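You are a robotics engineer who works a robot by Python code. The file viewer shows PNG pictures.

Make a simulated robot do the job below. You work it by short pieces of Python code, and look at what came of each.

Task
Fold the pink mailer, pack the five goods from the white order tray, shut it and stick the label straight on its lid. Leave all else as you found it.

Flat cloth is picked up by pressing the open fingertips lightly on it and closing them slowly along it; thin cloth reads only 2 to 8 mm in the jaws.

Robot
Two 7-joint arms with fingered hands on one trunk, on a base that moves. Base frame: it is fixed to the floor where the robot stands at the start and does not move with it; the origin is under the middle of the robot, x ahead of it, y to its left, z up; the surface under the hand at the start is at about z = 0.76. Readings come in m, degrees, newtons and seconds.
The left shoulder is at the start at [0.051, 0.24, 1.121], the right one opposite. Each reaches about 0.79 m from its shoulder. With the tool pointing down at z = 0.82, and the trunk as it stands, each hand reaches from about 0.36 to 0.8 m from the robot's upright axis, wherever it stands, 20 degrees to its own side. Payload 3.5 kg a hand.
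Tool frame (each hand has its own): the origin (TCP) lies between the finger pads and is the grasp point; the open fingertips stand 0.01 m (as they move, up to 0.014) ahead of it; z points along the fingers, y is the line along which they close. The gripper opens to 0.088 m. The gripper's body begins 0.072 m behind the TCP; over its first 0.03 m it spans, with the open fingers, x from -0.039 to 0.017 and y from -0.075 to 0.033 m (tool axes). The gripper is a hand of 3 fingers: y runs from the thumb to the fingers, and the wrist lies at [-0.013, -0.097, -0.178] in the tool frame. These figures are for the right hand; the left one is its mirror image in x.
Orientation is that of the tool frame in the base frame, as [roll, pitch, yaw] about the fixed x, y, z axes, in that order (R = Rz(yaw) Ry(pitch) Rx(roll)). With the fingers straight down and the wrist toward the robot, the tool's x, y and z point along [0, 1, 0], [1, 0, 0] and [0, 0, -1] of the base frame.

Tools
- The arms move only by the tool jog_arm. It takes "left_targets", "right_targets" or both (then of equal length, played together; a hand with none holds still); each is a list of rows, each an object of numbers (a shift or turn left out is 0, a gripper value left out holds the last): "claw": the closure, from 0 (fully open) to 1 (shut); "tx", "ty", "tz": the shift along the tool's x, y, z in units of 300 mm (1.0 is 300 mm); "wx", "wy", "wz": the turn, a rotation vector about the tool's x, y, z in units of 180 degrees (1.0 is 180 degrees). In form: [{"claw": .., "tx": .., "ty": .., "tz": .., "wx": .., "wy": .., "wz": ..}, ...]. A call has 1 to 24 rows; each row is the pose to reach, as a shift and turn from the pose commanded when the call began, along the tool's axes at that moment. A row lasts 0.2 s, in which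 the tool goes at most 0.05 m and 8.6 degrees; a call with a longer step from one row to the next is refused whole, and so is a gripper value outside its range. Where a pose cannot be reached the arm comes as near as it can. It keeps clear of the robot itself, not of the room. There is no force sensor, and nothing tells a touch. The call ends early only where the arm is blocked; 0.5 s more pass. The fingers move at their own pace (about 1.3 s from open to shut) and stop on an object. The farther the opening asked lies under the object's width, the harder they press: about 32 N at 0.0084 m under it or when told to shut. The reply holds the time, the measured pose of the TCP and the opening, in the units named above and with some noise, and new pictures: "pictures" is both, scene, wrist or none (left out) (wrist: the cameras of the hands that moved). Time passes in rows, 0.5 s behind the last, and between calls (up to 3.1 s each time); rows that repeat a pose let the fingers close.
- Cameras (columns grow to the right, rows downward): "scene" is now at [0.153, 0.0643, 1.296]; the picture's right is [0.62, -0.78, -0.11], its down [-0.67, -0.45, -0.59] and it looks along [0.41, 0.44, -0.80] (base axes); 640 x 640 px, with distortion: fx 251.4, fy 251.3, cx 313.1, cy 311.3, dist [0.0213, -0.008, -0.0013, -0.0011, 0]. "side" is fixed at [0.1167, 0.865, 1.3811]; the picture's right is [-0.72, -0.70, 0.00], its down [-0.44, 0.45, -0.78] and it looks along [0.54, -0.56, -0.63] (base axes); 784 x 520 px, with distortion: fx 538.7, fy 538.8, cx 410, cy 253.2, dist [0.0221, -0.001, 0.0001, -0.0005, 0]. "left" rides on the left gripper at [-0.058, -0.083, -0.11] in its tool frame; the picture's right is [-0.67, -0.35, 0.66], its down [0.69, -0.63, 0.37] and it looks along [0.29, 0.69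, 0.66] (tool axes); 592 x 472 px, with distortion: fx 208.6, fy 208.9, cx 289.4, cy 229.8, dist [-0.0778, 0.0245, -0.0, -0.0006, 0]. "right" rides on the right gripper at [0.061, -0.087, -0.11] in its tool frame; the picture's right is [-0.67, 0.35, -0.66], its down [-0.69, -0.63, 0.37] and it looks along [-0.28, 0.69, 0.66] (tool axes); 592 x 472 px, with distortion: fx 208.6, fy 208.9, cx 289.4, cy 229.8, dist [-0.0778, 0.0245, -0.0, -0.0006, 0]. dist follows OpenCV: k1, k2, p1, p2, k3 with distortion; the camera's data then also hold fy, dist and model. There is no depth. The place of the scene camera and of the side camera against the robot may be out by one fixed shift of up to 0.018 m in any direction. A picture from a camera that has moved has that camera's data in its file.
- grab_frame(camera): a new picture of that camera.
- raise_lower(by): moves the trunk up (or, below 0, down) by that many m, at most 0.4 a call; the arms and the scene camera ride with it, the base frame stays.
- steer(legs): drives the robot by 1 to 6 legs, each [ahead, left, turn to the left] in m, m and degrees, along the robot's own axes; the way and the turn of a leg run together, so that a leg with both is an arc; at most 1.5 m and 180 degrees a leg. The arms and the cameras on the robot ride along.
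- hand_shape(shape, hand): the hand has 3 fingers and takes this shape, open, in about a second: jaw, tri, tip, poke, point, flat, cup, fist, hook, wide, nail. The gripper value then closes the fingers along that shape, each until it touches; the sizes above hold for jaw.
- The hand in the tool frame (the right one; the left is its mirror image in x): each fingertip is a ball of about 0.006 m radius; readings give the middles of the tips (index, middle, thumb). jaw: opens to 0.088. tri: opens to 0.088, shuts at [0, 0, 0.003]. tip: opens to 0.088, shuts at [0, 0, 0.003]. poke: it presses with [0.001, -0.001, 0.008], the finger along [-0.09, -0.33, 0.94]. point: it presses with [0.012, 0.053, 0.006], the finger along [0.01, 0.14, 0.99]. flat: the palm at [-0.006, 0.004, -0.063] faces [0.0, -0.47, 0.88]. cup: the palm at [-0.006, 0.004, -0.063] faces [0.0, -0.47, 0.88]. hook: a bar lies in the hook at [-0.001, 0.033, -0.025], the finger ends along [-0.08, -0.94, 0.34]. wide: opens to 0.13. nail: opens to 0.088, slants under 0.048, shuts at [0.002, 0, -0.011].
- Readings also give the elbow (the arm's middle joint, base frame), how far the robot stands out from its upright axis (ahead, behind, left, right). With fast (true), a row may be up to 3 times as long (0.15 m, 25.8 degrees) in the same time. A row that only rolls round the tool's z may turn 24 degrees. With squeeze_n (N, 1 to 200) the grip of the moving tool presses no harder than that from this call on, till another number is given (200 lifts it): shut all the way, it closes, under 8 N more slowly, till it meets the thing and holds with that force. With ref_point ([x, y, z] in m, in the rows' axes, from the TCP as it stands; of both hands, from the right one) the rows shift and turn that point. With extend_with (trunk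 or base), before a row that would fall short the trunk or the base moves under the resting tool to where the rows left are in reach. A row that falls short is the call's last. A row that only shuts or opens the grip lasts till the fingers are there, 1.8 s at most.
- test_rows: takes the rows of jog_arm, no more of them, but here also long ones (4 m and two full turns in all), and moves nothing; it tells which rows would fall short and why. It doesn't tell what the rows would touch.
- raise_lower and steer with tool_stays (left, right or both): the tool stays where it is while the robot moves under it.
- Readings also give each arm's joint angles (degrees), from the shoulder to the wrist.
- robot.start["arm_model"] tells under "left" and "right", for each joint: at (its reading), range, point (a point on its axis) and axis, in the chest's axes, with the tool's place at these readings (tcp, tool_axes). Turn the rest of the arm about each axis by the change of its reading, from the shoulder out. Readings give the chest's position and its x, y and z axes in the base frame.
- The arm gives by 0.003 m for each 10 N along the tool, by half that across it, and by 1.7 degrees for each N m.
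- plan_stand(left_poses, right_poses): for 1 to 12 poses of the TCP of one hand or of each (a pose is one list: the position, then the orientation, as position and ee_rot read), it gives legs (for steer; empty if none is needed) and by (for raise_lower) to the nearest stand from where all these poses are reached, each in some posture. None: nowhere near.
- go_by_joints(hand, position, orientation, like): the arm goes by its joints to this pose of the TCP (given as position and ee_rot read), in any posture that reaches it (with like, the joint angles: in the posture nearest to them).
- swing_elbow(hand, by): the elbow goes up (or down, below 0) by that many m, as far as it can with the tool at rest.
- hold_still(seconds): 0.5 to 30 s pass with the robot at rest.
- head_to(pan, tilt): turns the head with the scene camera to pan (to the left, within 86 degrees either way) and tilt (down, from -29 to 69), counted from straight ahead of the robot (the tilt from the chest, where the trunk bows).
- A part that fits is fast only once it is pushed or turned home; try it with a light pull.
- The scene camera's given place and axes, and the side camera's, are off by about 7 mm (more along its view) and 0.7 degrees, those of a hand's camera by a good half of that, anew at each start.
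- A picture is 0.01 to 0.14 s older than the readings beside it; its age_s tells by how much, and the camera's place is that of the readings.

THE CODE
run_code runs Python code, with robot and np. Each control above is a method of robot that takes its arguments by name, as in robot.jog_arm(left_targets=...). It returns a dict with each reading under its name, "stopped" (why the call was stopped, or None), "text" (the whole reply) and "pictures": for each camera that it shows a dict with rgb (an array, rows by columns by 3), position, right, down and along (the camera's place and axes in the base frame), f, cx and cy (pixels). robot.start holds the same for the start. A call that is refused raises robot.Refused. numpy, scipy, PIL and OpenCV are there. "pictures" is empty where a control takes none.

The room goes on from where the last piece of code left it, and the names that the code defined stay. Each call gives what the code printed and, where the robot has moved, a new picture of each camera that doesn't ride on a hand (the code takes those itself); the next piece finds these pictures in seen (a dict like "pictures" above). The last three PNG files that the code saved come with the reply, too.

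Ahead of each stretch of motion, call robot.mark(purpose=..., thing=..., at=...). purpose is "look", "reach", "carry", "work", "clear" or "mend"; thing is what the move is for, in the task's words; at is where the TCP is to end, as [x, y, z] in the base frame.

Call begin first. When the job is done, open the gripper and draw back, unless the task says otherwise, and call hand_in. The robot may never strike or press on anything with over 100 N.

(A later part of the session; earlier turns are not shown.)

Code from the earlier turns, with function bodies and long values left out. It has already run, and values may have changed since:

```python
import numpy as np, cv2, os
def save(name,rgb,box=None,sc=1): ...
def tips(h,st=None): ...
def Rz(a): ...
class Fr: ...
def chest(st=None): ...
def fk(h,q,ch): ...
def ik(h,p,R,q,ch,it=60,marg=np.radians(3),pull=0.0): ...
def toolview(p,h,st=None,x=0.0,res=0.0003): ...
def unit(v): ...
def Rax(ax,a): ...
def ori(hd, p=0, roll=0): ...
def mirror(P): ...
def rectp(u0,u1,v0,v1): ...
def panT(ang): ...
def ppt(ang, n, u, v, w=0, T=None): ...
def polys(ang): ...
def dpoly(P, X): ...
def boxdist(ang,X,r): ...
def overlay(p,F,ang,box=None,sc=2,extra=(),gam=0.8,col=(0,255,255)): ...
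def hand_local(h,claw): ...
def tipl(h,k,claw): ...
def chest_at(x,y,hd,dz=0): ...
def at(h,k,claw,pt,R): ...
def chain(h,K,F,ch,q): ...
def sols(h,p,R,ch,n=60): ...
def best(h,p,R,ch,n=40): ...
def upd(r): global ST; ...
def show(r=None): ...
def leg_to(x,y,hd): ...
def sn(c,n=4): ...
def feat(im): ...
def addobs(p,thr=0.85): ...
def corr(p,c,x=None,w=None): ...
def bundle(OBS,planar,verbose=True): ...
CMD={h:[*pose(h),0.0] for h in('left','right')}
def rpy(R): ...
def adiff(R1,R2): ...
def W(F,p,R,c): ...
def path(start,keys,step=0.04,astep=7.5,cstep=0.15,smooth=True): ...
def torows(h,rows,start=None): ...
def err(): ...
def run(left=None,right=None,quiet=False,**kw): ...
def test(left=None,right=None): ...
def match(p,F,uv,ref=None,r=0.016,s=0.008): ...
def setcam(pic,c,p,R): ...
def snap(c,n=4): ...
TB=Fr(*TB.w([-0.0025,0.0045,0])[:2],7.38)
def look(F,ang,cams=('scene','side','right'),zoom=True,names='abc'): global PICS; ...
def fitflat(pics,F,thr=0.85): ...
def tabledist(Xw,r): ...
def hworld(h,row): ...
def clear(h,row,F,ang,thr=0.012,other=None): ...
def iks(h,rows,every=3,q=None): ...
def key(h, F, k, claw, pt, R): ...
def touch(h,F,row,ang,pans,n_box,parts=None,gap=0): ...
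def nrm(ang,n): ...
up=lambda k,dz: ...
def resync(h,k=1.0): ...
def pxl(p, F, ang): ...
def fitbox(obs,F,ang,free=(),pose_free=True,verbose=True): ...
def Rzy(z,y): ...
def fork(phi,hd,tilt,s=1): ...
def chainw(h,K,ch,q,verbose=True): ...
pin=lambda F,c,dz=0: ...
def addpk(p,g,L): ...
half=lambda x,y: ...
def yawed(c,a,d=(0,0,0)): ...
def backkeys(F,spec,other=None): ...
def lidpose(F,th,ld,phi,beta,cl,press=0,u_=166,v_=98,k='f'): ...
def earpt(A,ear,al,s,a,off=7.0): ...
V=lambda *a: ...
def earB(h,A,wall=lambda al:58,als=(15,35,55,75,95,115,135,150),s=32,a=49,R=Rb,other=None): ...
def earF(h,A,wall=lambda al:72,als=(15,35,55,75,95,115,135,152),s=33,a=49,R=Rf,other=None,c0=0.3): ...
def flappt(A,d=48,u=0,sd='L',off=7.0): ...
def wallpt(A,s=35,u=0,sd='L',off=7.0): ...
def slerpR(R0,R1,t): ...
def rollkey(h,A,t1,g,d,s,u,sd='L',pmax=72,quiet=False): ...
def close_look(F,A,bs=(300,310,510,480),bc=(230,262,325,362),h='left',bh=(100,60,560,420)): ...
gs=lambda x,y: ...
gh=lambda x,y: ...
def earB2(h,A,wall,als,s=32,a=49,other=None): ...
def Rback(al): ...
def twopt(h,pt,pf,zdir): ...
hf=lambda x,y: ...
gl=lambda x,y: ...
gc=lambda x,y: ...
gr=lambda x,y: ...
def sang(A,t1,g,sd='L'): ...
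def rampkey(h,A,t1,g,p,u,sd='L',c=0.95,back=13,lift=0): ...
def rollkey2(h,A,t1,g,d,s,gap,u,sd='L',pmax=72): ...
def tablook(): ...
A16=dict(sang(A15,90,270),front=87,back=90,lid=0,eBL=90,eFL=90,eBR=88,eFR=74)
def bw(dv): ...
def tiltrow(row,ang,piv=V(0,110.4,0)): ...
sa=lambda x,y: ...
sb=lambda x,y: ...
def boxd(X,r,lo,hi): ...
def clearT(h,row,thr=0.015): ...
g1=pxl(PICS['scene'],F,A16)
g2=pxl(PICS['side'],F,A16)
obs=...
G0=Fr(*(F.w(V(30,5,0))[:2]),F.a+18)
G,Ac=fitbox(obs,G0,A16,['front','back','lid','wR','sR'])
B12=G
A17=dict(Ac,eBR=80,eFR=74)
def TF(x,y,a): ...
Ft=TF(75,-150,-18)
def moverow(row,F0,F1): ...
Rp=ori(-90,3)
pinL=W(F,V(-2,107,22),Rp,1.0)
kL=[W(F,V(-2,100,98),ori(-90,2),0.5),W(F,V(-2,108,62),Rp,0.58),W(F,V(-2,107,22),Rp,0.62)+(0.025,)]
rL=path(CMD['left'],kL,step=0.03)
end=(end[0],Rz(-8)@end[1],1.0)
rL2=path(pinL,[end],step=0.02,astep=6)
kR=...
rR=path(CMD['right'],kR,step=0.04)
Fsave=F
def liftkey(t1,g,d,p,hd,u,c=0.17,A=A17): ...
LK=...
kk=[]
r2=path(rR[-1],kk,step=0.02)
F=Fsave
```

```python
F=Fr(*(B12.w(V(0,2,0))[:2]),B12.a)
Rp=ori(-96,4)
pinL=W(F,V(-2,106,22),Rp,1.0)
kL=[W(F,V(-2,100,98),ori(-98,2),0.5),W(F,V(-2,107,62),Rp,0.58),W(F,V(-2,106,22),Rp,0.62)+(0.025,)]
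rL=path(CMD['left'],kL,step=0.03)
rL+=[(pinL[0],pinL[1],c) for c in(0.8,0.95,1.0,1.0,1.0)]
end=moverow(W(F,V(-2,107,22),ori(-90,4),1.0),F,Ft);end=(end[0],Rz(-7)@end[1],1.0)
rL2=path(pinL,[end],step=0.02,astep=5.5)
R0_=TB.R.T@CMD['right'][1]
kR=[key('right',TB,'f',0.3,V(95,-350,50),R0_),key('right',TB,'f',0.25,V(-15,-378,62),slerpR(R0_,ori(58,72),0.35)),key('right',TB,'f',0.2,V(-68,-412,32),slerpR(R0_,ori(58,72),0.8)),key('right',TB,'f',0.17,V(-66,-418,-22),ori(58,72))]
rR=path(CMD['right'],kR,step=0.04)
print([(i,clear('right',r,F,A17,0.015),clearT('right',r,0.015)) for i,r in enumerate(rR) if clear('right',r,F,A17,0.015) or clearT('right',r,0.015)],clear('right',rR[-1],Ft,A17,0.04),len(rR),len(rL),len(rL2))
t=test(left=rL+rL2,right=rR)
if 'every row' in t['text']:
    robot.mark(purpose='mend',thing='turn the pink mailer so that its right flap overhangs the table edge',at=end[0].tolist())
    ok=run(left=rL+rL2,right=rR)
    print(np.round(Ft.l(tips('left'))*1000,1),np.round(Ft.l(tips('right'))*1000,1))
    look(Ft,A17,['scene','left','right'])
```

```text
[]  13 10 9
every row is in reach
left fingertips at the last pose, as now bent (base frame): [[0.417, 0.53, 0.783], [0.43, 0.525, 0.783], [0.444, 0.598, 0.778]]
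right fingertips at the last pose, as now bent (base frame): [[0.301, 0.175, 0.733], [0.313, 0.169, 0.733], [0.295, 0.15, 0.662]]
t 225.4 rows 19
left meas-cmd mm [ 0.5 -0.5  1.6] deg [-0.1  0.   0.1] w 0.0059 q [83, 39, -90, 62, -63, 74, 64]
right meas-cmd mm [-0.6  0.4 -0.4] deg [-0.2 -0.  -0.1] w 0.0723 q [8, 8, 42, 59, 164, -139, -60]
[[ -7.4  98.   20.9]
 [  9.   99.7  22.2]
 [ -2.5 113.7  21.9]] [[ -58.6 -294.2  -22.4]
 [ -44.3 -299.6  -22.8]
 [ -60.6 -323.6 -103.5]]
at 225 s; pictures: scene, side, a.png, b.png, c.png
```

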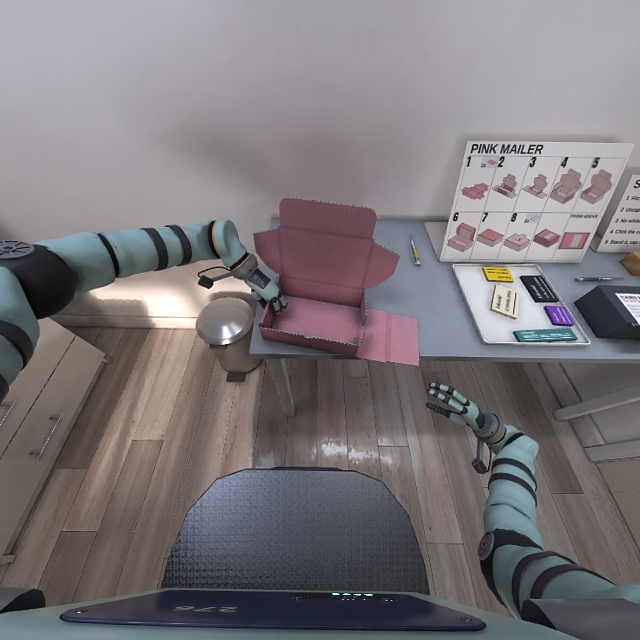

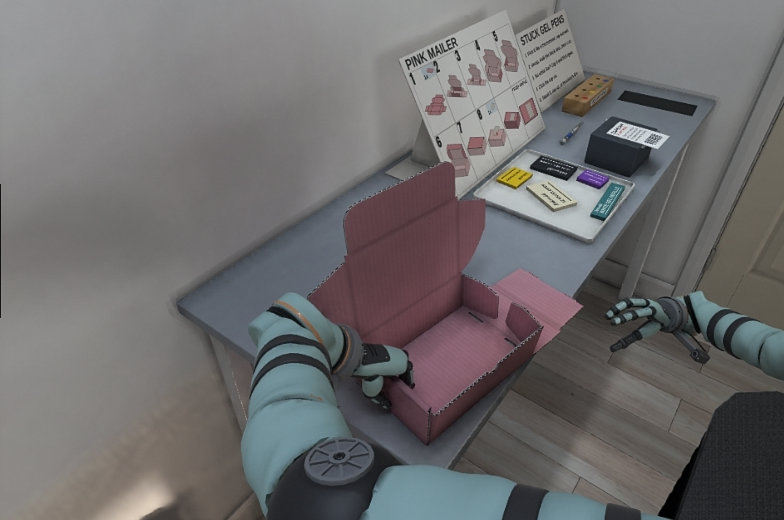

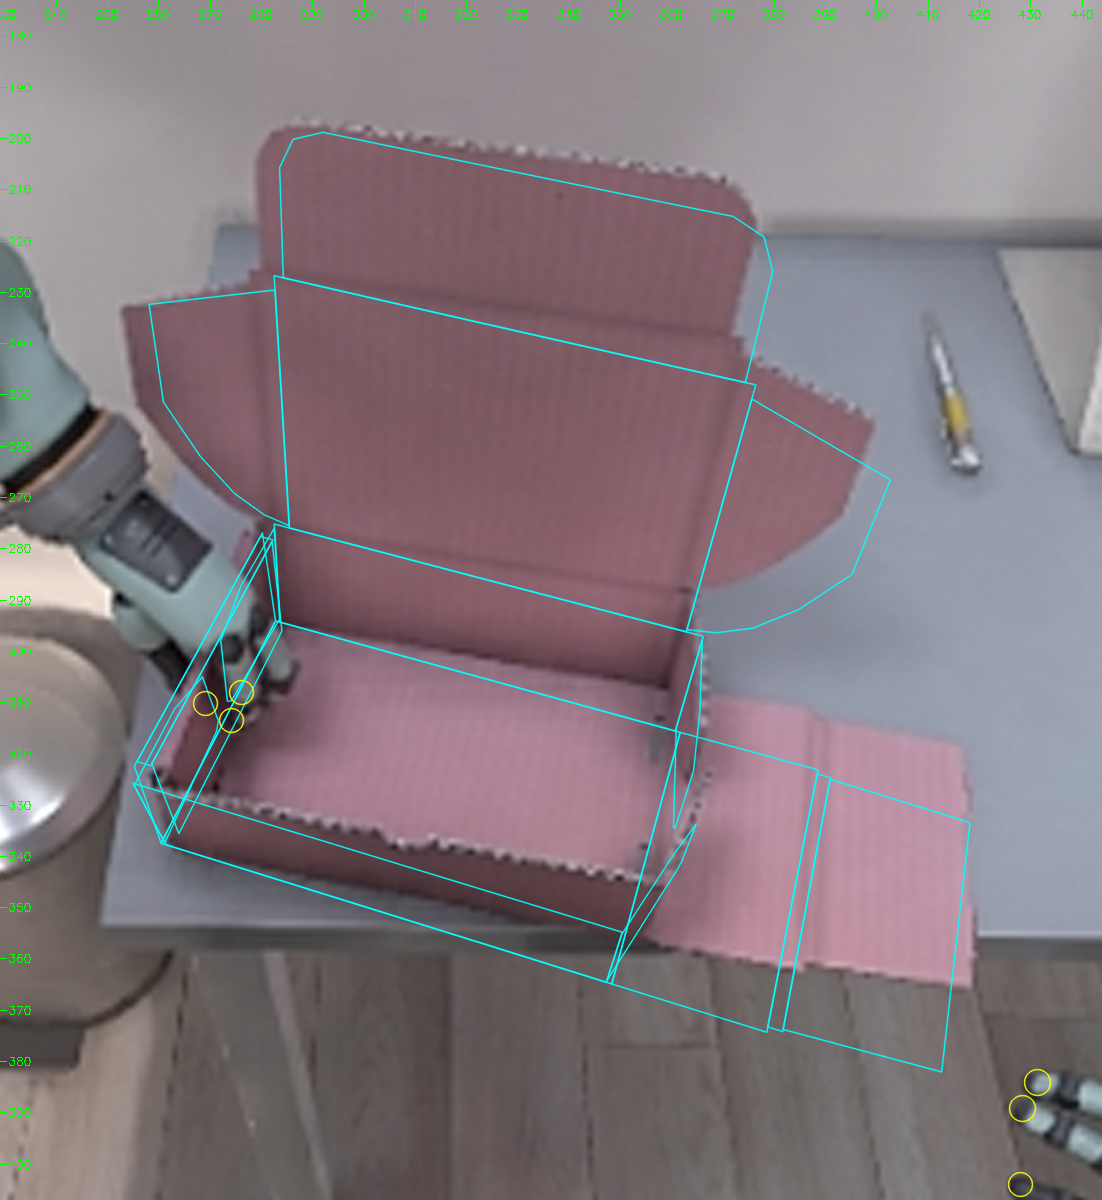

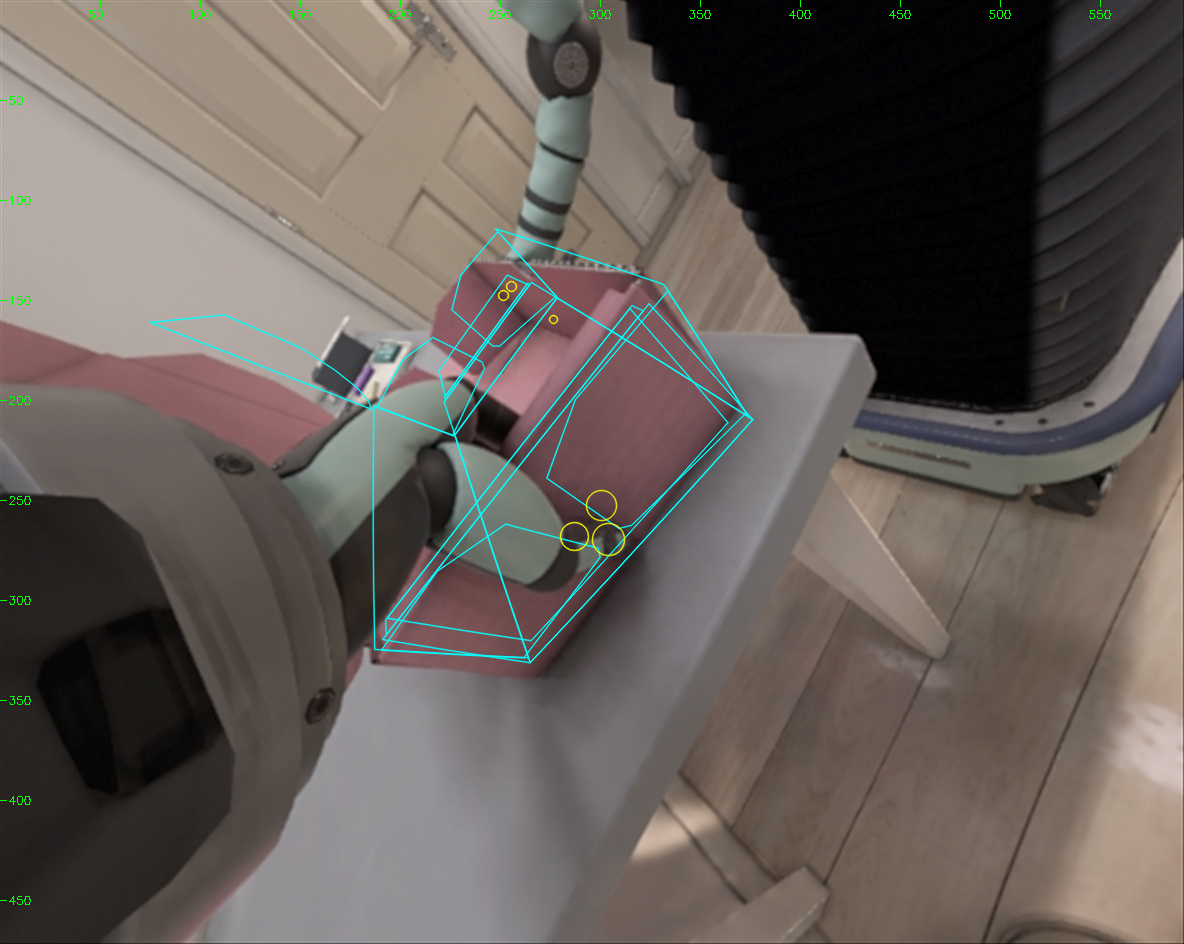

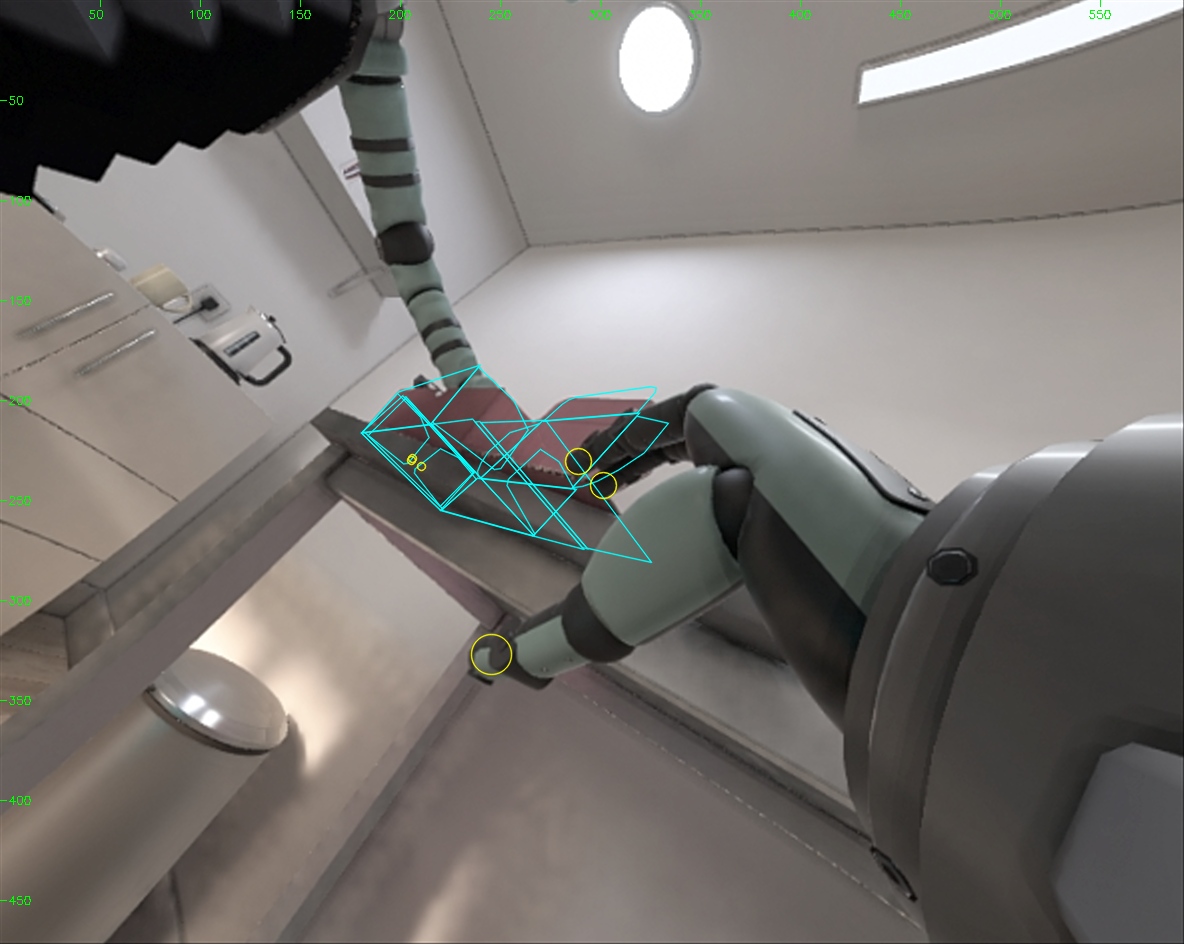

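```python
c0=CMD['left']
Re=Ft.R@ori(-106,0)
k1=(c0[0]+TB.R@V(-3,0,0),Re,1.0)
rL=path(c0,[k1],astep=4)+[k1]
rL+=[(k1[0],Ft.R@ori(-104,0),0.66)]
kL=[W(Ft,V(-4,108,58),ori(-99,0),0.62),W(Ft,V(-4,103,98),ori(-92,0),0.55),W(Ft,V(-6,60,106),ori(-85,0),0.3)]
rL+=path(rL[-1],kL,step=0.03)
for i,r in enumerate(rL): print(i,np.round(Ft.l(r[0])*1000),round(r[2],2),clear('left',r,Ft,A17,0.008) if i>3 else '')
t=test(left=rL)
if 'every row' in t['text']:
    ok=run(left=rL[:4])
    robot.mark(purpose='reach',thing='floor of the pink mailer, to hold it down',at=Ft.w(V(-6,42,3)).tolist())
    ok=run(left=rL[4:])
    F=Ft
    look(F,A17,['scene','side','left'])
```

```text
0 [ -3. 107.  22.] 1.0 
1 [ -4. 106.  22.] 1.0 
2 [ -5. 106.  22.] 1.0 
3 [ -5. 106.  22.] 1.0 
4 [ -5. 106.  22.] 0.66 thb/sL 5, thb/tL 5
5 [ -4. 108.  47.] 0.63 
6 [ -4. 107.  75.] 0.6 
7 [ -4. 103.  98.] 0.55 
8 [ -5.  88. 104.] 0.45 
9 [ -6.  60. 106.] 0.3 
every row is in reach
left fingertips at the last pose, as now bent (base frame): [[0.414, 0.509, 0.865], [0.43, 0.511, 0.866], [0.418, 0.525, 0.867]]
t 226.4 rows 4
left meas-cmd mm [0.5 0.6 1. ] deg [-0.1  0.2  0. ] w 0.006 q [86, 36, -93, 60, -66, 79, 57]
right meas-cmd mm [-0.4  0.2 -0.5] deg [-0.2  0.1 -0.1] w 0.0723 q [8, 8, 42, 58, 164, -139, -60]
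t 228.1 rows 6
left meas-cmd mm [ 1.1 -0.7  1.8] deg [ 0.2 -0.2 -0.1] w 0.0557 q [93, 46, -90, 84, -67, 59, 100]
right meas-cmd mm [-0.5  0.  -0.6] deg [-0.2  0.1 -0.1] w 0.0723 q [8, 8, 42, 58, 164, -139, -60]
at 228 s; pictures: scene, side, a.png, b.png, c.png
```

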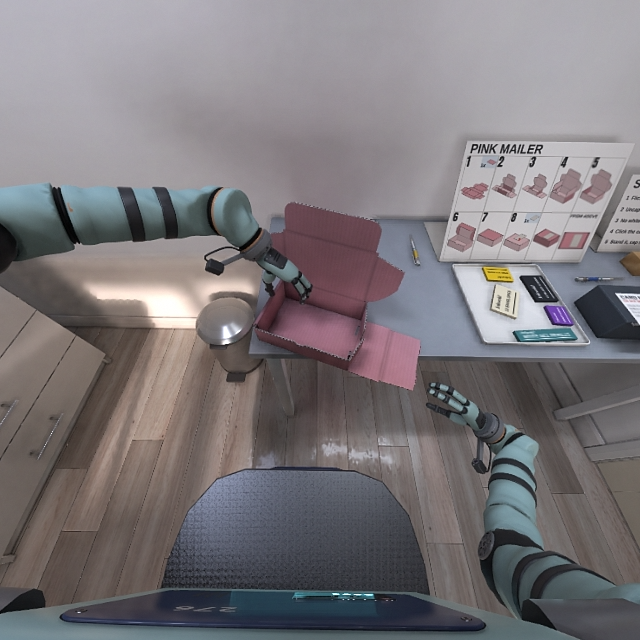

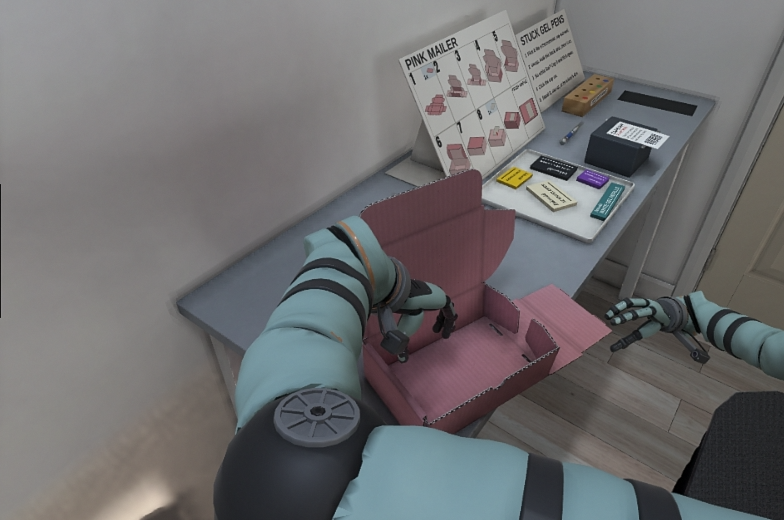

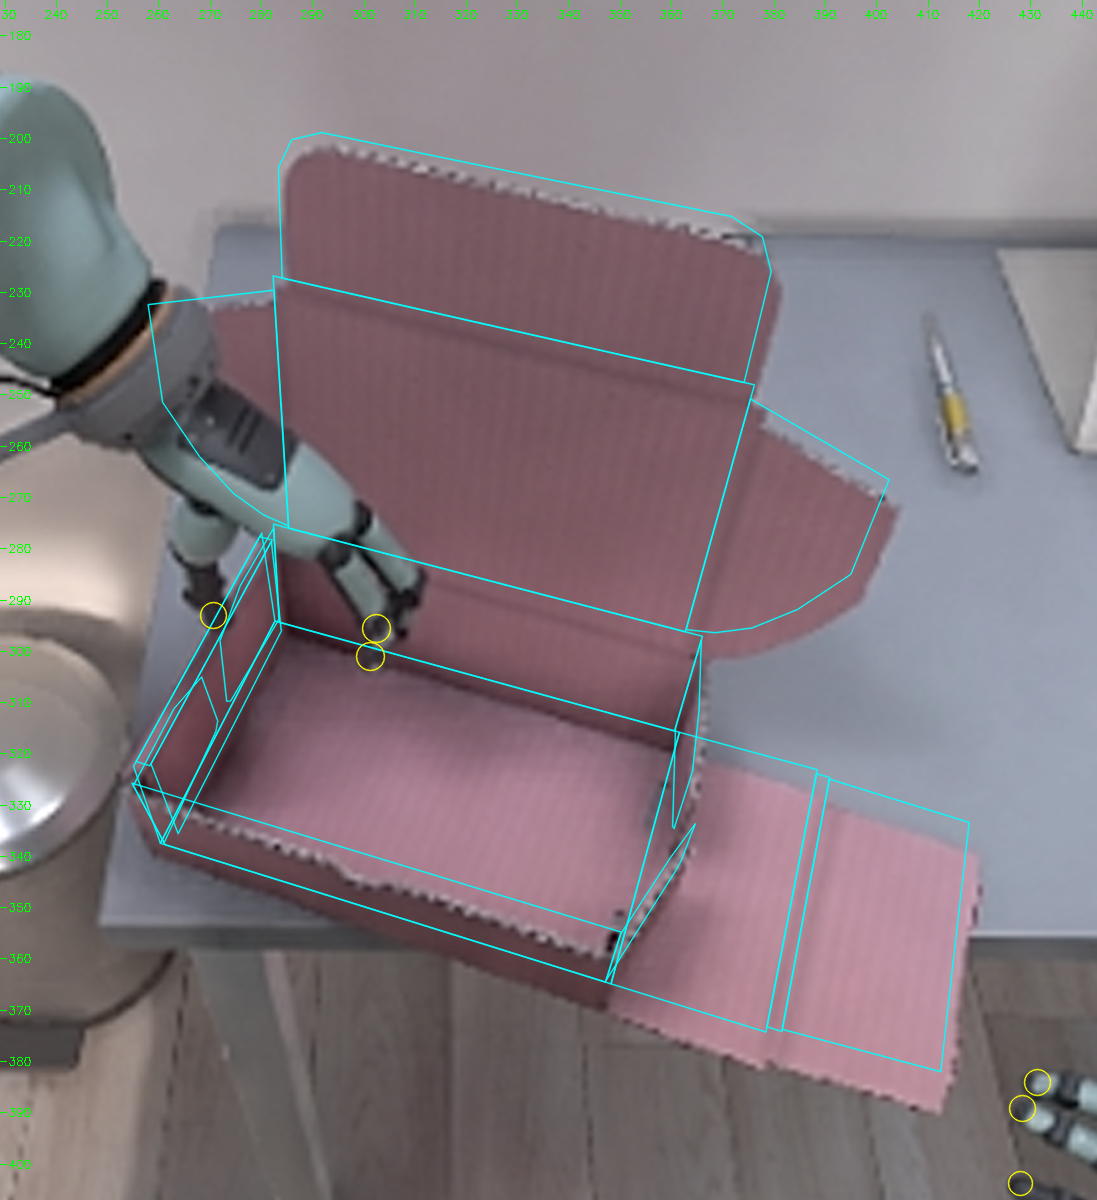

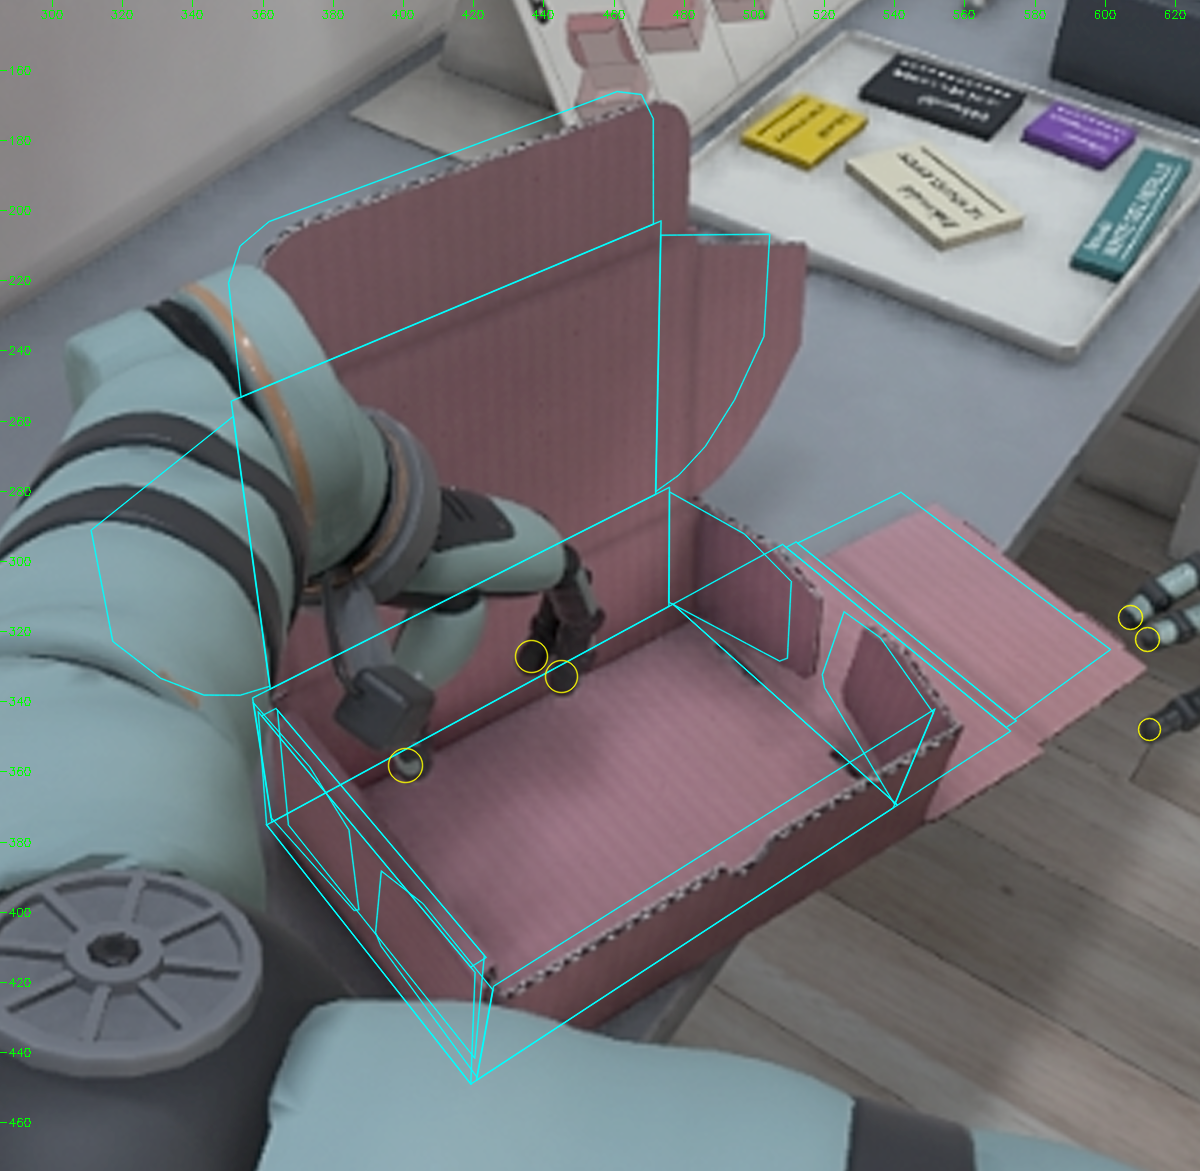

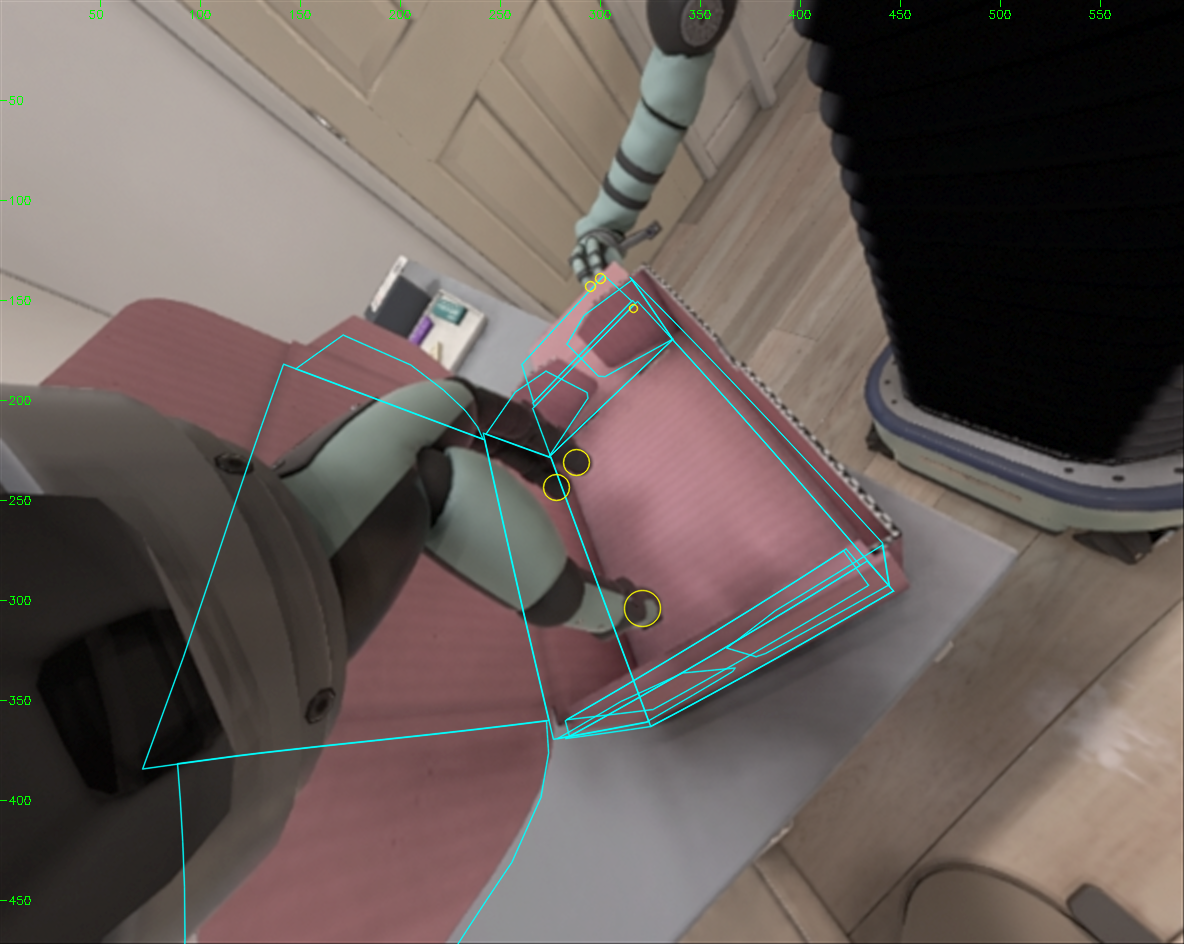

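```python
g1=pxl(PICS['scene'],F,A17);g2=pxl(PICS['side'],F,A17)
obs=addpk(PICS['scene'],g1,[((976,855),'iR',(64,-252)),((940,1113),'iR',(-64,-252)),((607,1007),'floor',(-70.5,-109.5,-1)),((157,856),'floor',(-70.5,109.5,-1)),((703,660),'back',(138.5,-107)),((604,955),'front',(-138.5,-107)),((899,507),'wR',(248,-158.5)),((765,1069),'sR',(-70.5,-178.5))])
obs+=addpk(PICS['side'],g2,[((938,505),'iR',(64,-252)),((1146,665),'iR',(-64,-252)),((960,728),'front',(-138.5,-107)),((925,822),'floor',(-70.5,-109.5,-1)),((807,246),'wR',(248,-158.5)),((696,497),'back',(138.5,-107)),((822,598),'eBR',(120,-173)),((815,675),'eBR',(77,-173)),((866,628),'eFR',(-120,-173)),((500,1000),'front',(-138.5,107))])
obs+=addpk(PICS['left'],hf,[((908,587),'floor',(-70.5,109.5,-1)),((645,266),'front',(-138.5,-107)),((898,537),'front',(-138.5,107)),((355,315),'wR',(248,-158.5)),((613,262),'iR',(-64,-252))])
F,A18=fitbox(obs,Ft,A17,['front','back','lid','wR','sR','eBR','eFR']);B13=F
A18['sR']=0
holdL=W(F,V(2,42,3.0),ori(-82,0),0.2)
print('hold',clear('left',holdL,F,A18,0.025),np.round(TB.l(holdL[0]+holdL[1]@tipl('left','f',0.2))*1000))
kL=[up(holdL,0.07),up(holdL,0.018)+(0.03,),holdL+(0.01,)]
rL=path(CMD['left'],kL,step=0.035)
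for i,r in enumerate(rL): print('L',i,np.round(F.l(r[0])*1000),round(r[2],2),clear('left',r,F,A18,0.01))
LK=[(0,0,52,70,78,-22),(15,15,53,71,79,-22),(30,34,54,72,81,-19),(45,54,55,71,84,-13),(60,74,55,69,87,-7),(75,95,55,65,89,-3),(87,114,54,60,90,0)]
kk=[]
for x in LK:
    k,a=liftkey(*x,A=A18);kk.append(k);print(x[:2],np.round(TB.l(k[0]+k[1]@tipl('right','f',0.17))*1000),clear('right',k,F,a,0.02,other=holdL),clearT('right',k))
k0=up(kk[0],-0.02)
rR=path(CMD['right'],[k0],step=0.02)
for r in rR: print(clear('right',r,F,A18,0.02))
r2=path(k0,kk,step=0.02)
t=test(left=rL,right=rR+r2)
look(F,A18,['scene','side','left'])
```

```text
pose [  65.4 -148.8] -20.02 {'front': 84.6, 'back': 83.3, 'lid': 1.5, 'wR': 0.0, 'sR': 1.8, 'eBR': 78.4, 'eFR': 74.8} res [0.4, 0.8, 1.1, 0.6, 0.5, 1.4, 0.7, 1.4, 0.8, 1.0, 0.9, 1.8, 0.8, 0.9, 0.4, 0.3, 0.7, 0.8, 1.0, 1.6, 0.8, 0.4, 1.8]
hold idx/floor -7, mid/floor -6, thb/floor -6, thb/eBL 20, thb/eFL 19, flange/sL 20, thb/sL 20, flange/tL 18, thb/tL 24, flange/iL 18, thb/iL 13, idx/table -5, mid/table -6, thb/table -4 [  75. -150.    0.]
L 0 [ 2. 43. 78.] 0.2 
L 1 [ 2. 42. 48.] 0.2 
L 2 [ 2. 42. 22.] 0.2 
L 3 [ 2. 42.  9.] 0.2 idx/floor -1, mid/floor -2, thb/floor -0, idx/table 1, mid/table -0, thb/table 2
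L 4 [ 2. 42.  3.] 0.2 idx/floor -7, mid/floor -6, thb/floor -6, idx/table -5, mid/table -6, thb/table -4
(0, 0) [ -36. -364.   -6.] idx/iR -5, mid/iR -7 
(15, 15) [ -36. -363.   27.] idx/iR -0, mid/iR -7 
(30, 34) [ -29. -352.   63.] idx/iR -0, mid/iR -2 
(45, 54) [ -15. -332.   95.] idx/iR -0, mid/iR 0 
(60, 74) [   1. -304.  118.] idx/iR 0, mid/iR -0 
(75, 95) [  18. -269.  130.] idx/iR 0, mid/iR -0 
(87, 114) [  33. -238.  128.] thb/eBR 16, thb/eFR 10, thb/sR 19, idx/iR 0, mid/iR -0 


idx/iR 18, mid/iR 13
idx/iR 15, mid/iR 6
every row is in reach
left fingertips at the last pose, as now bent (base frame): [[0.408, 0.463, 0.761], [0.423, 0.463, 0.762], [0.419, 0.533, 0.762]]
right fingertips at the last pose, as now bent (base frame): [[0.376, 0.367, 0.889], [0.39, 0.362, 0.888], [0.371, 0.322, 0.815]]
at 228 s; pictures: scene, side, a.png, b.png, c.png
```

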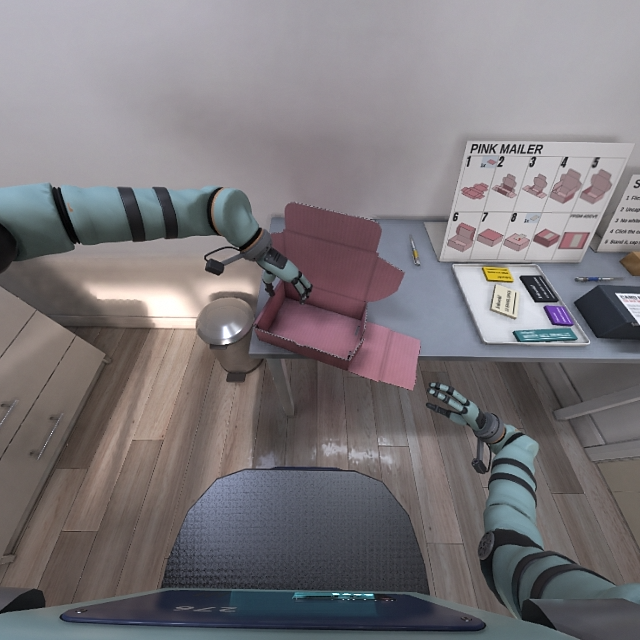

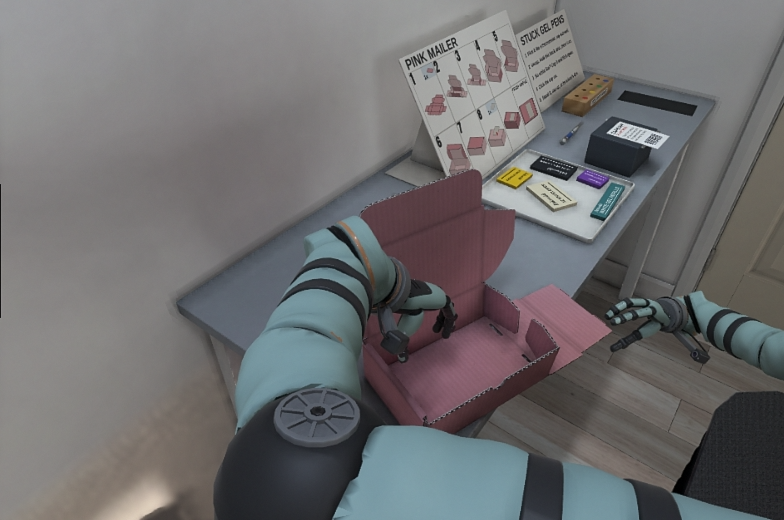

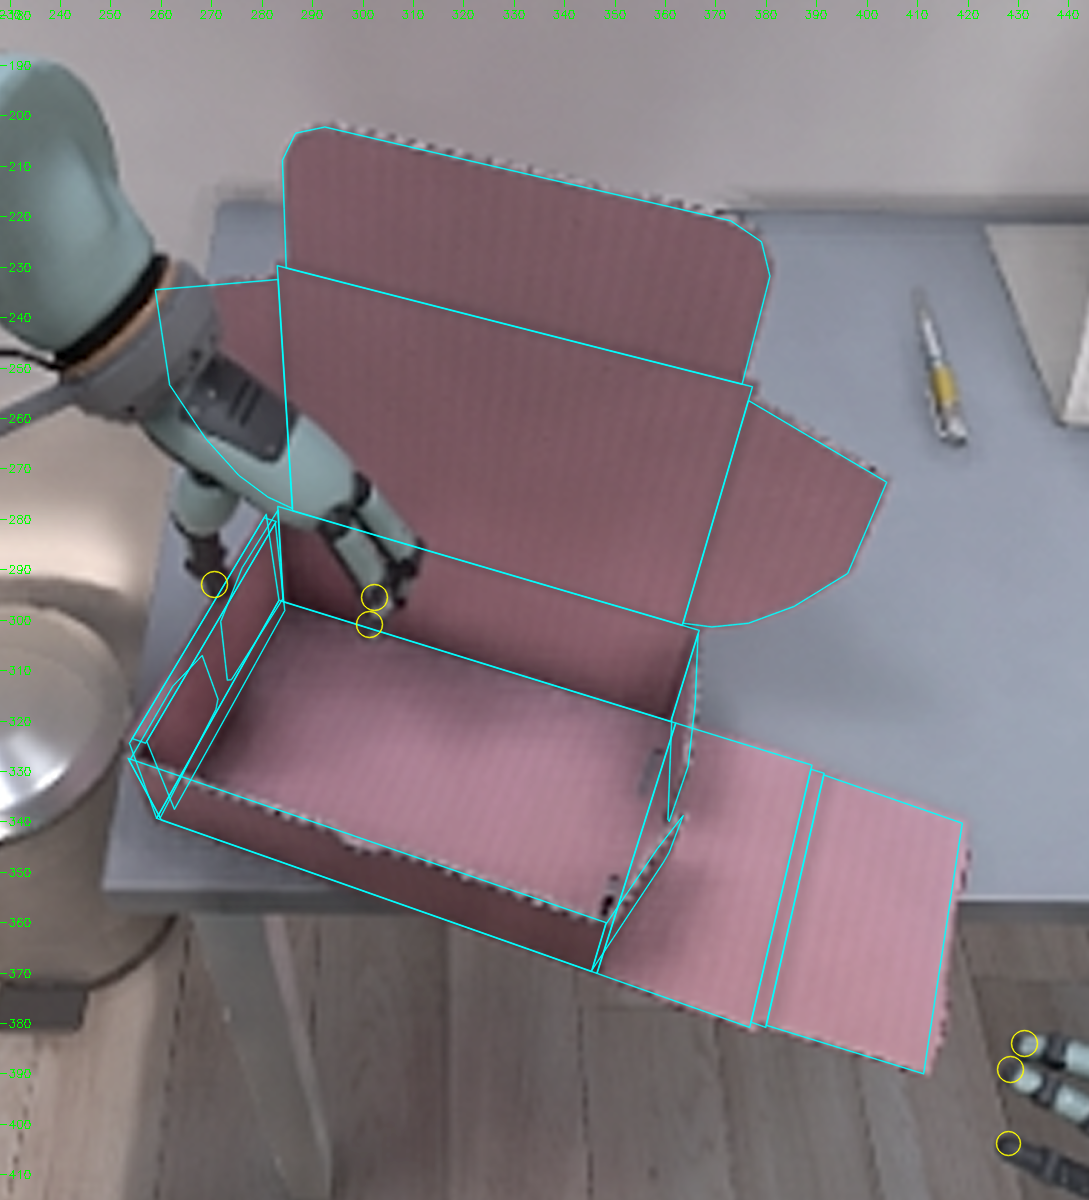

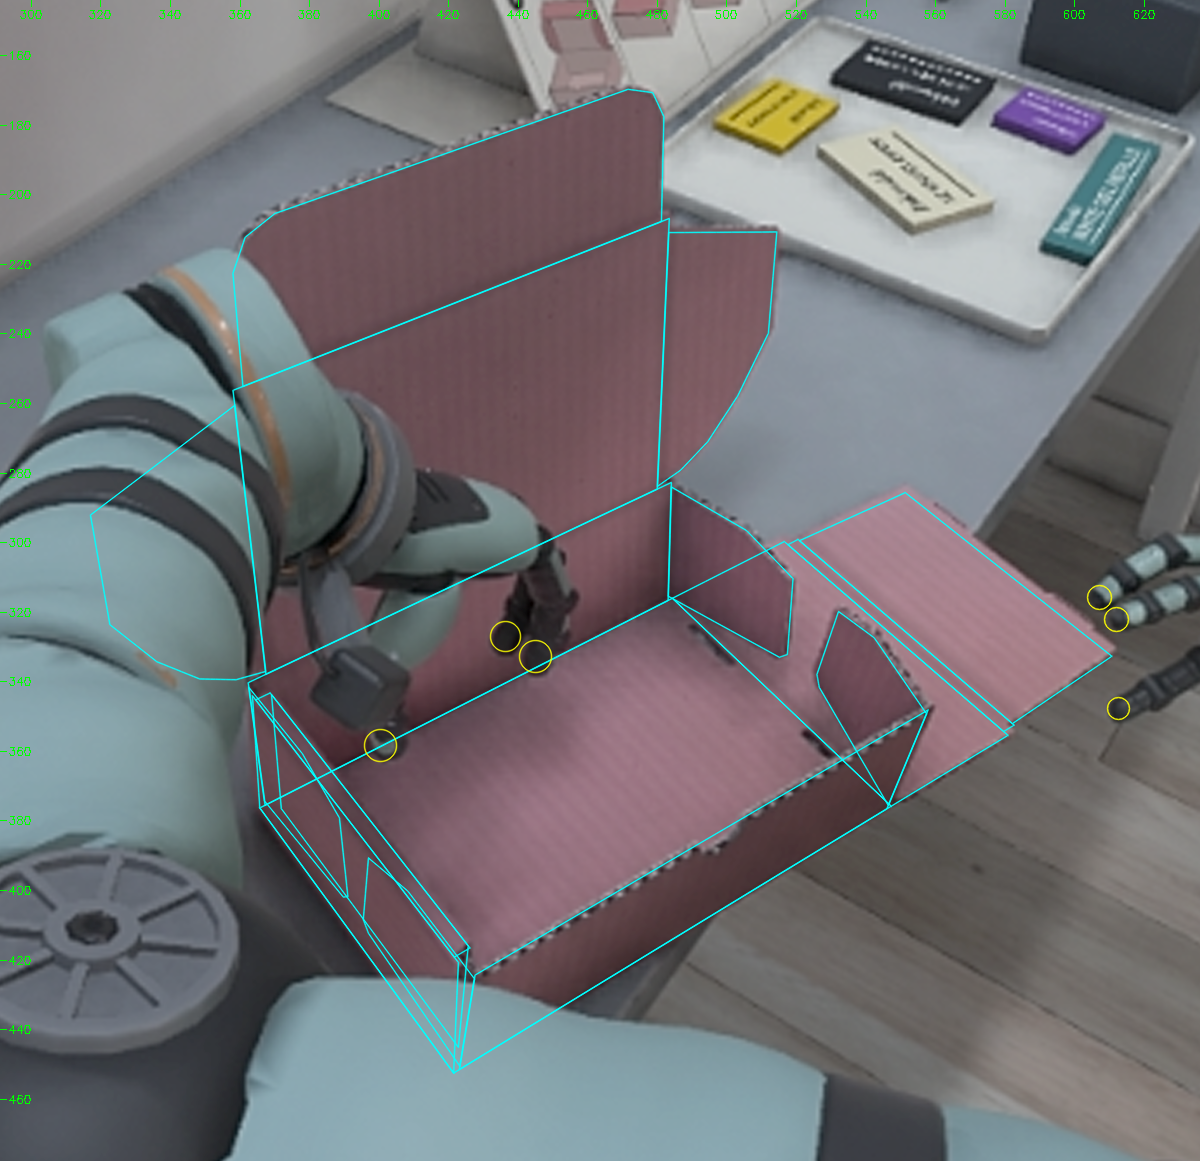

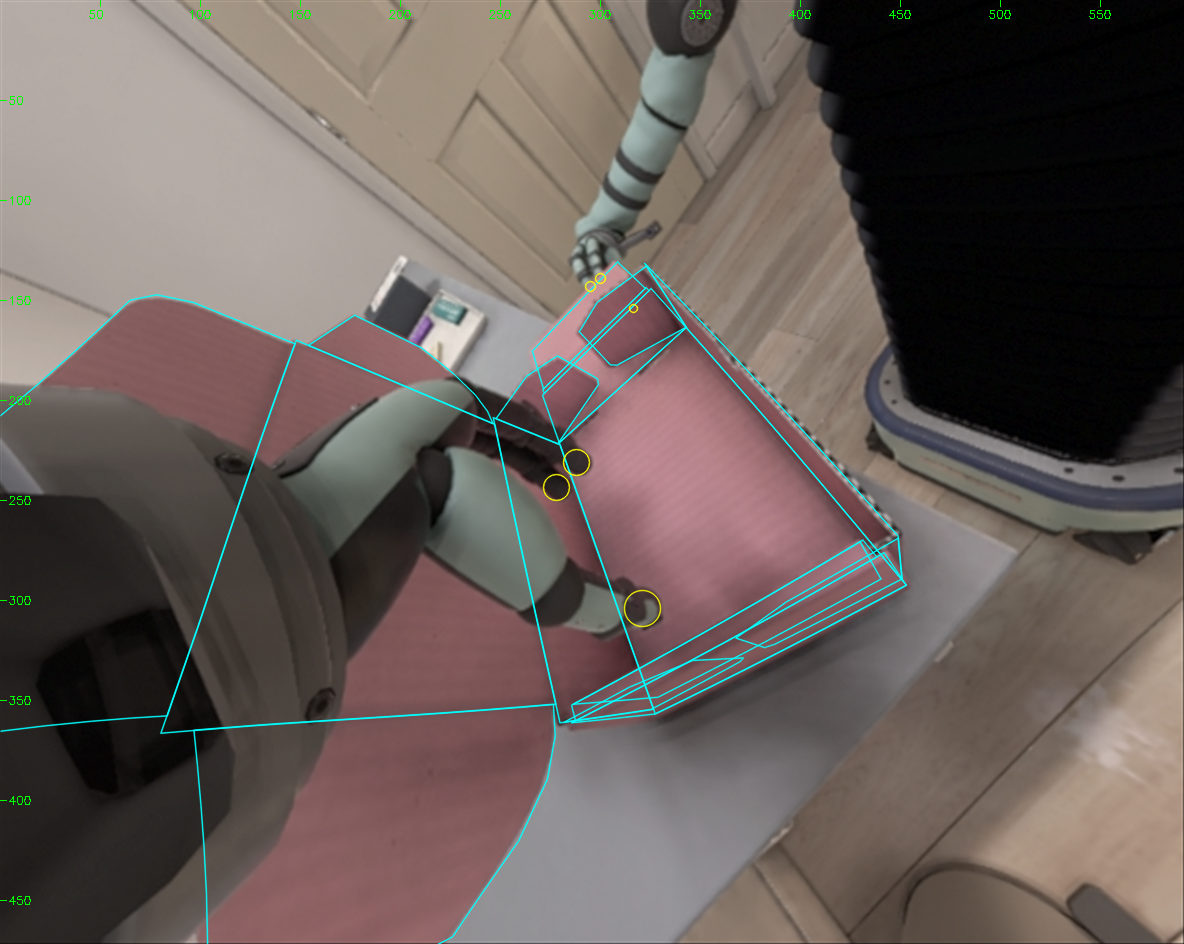

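```python
robot.mark(purpose='reach',thing='right side flap of the pink mailer (left hand holds the floor)',at=k0[0].tolist())
ok=run(left=rL,right=rR)
print(np.round(F.l(tips('left'))*1000,1))
if ok:
    robot.mark(purpose='work',thing='raise the right side wall of the pink mailer',at=r2[-1][0].tolist())
    ok=run(right=r2)
    print(np.round(F.l(tips('left'))*1000,1),np.round(F.l(tips('right'))*1000,1))
    close_look(F,sang(A18,87,114,'R'),bs=(440,220,620,400),bc=(320,275,420,385),h='left',bh=(200,80,400,280))
```

```text
t 230.3 rows 5
left meas-cmd mm [ 0.9 -1.5  7.9] deg [-0.7 -0.4 -0.2] w 0.0678 q [84, 37, -92, 75, -68, 51, 97]
right meas-cmd mm [0.  0.8 0.9] deg [ 0.2 -0.3 -0.1] w 0.0723 q [11, 2, 41, 63, 151, -130, -67]
[[ 4.7 -0.4  8.3]
 [17.4  2.6  8.2]
 [-2.5 81.9  7.1]]
t 233.2 rows 12
left meas-cmd mm [ 0.7 -1.   8.1] deg [-0.7 -0.4 -0.2] w 0.0703 q [84, 37, -92, 75, -68, 51, 97]
right meas-cmd mm [-1.  -0.6  1.8] deg [ 0.2 -0.1  0.1] w 0.0701 q [12, 12, 8, 101, 130, -84, -54]
[[ 3.3 -0.4  8.2]
 [17.1  3.   8.4]
 [-2.4 81.8  7.7]] [[  -8.4  -95.8  130. ]
 [   6.   -96.1  128.6]
 [  -3.  -138.7   55.9]]
side (440, 220, 620, 400) 6.5
scene (320, 275, 420, 385) 10.5
left (200, 80, 400, 280) 6.0
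at 233 s; pictures: scene, side, a.png, b.png, c.png
```

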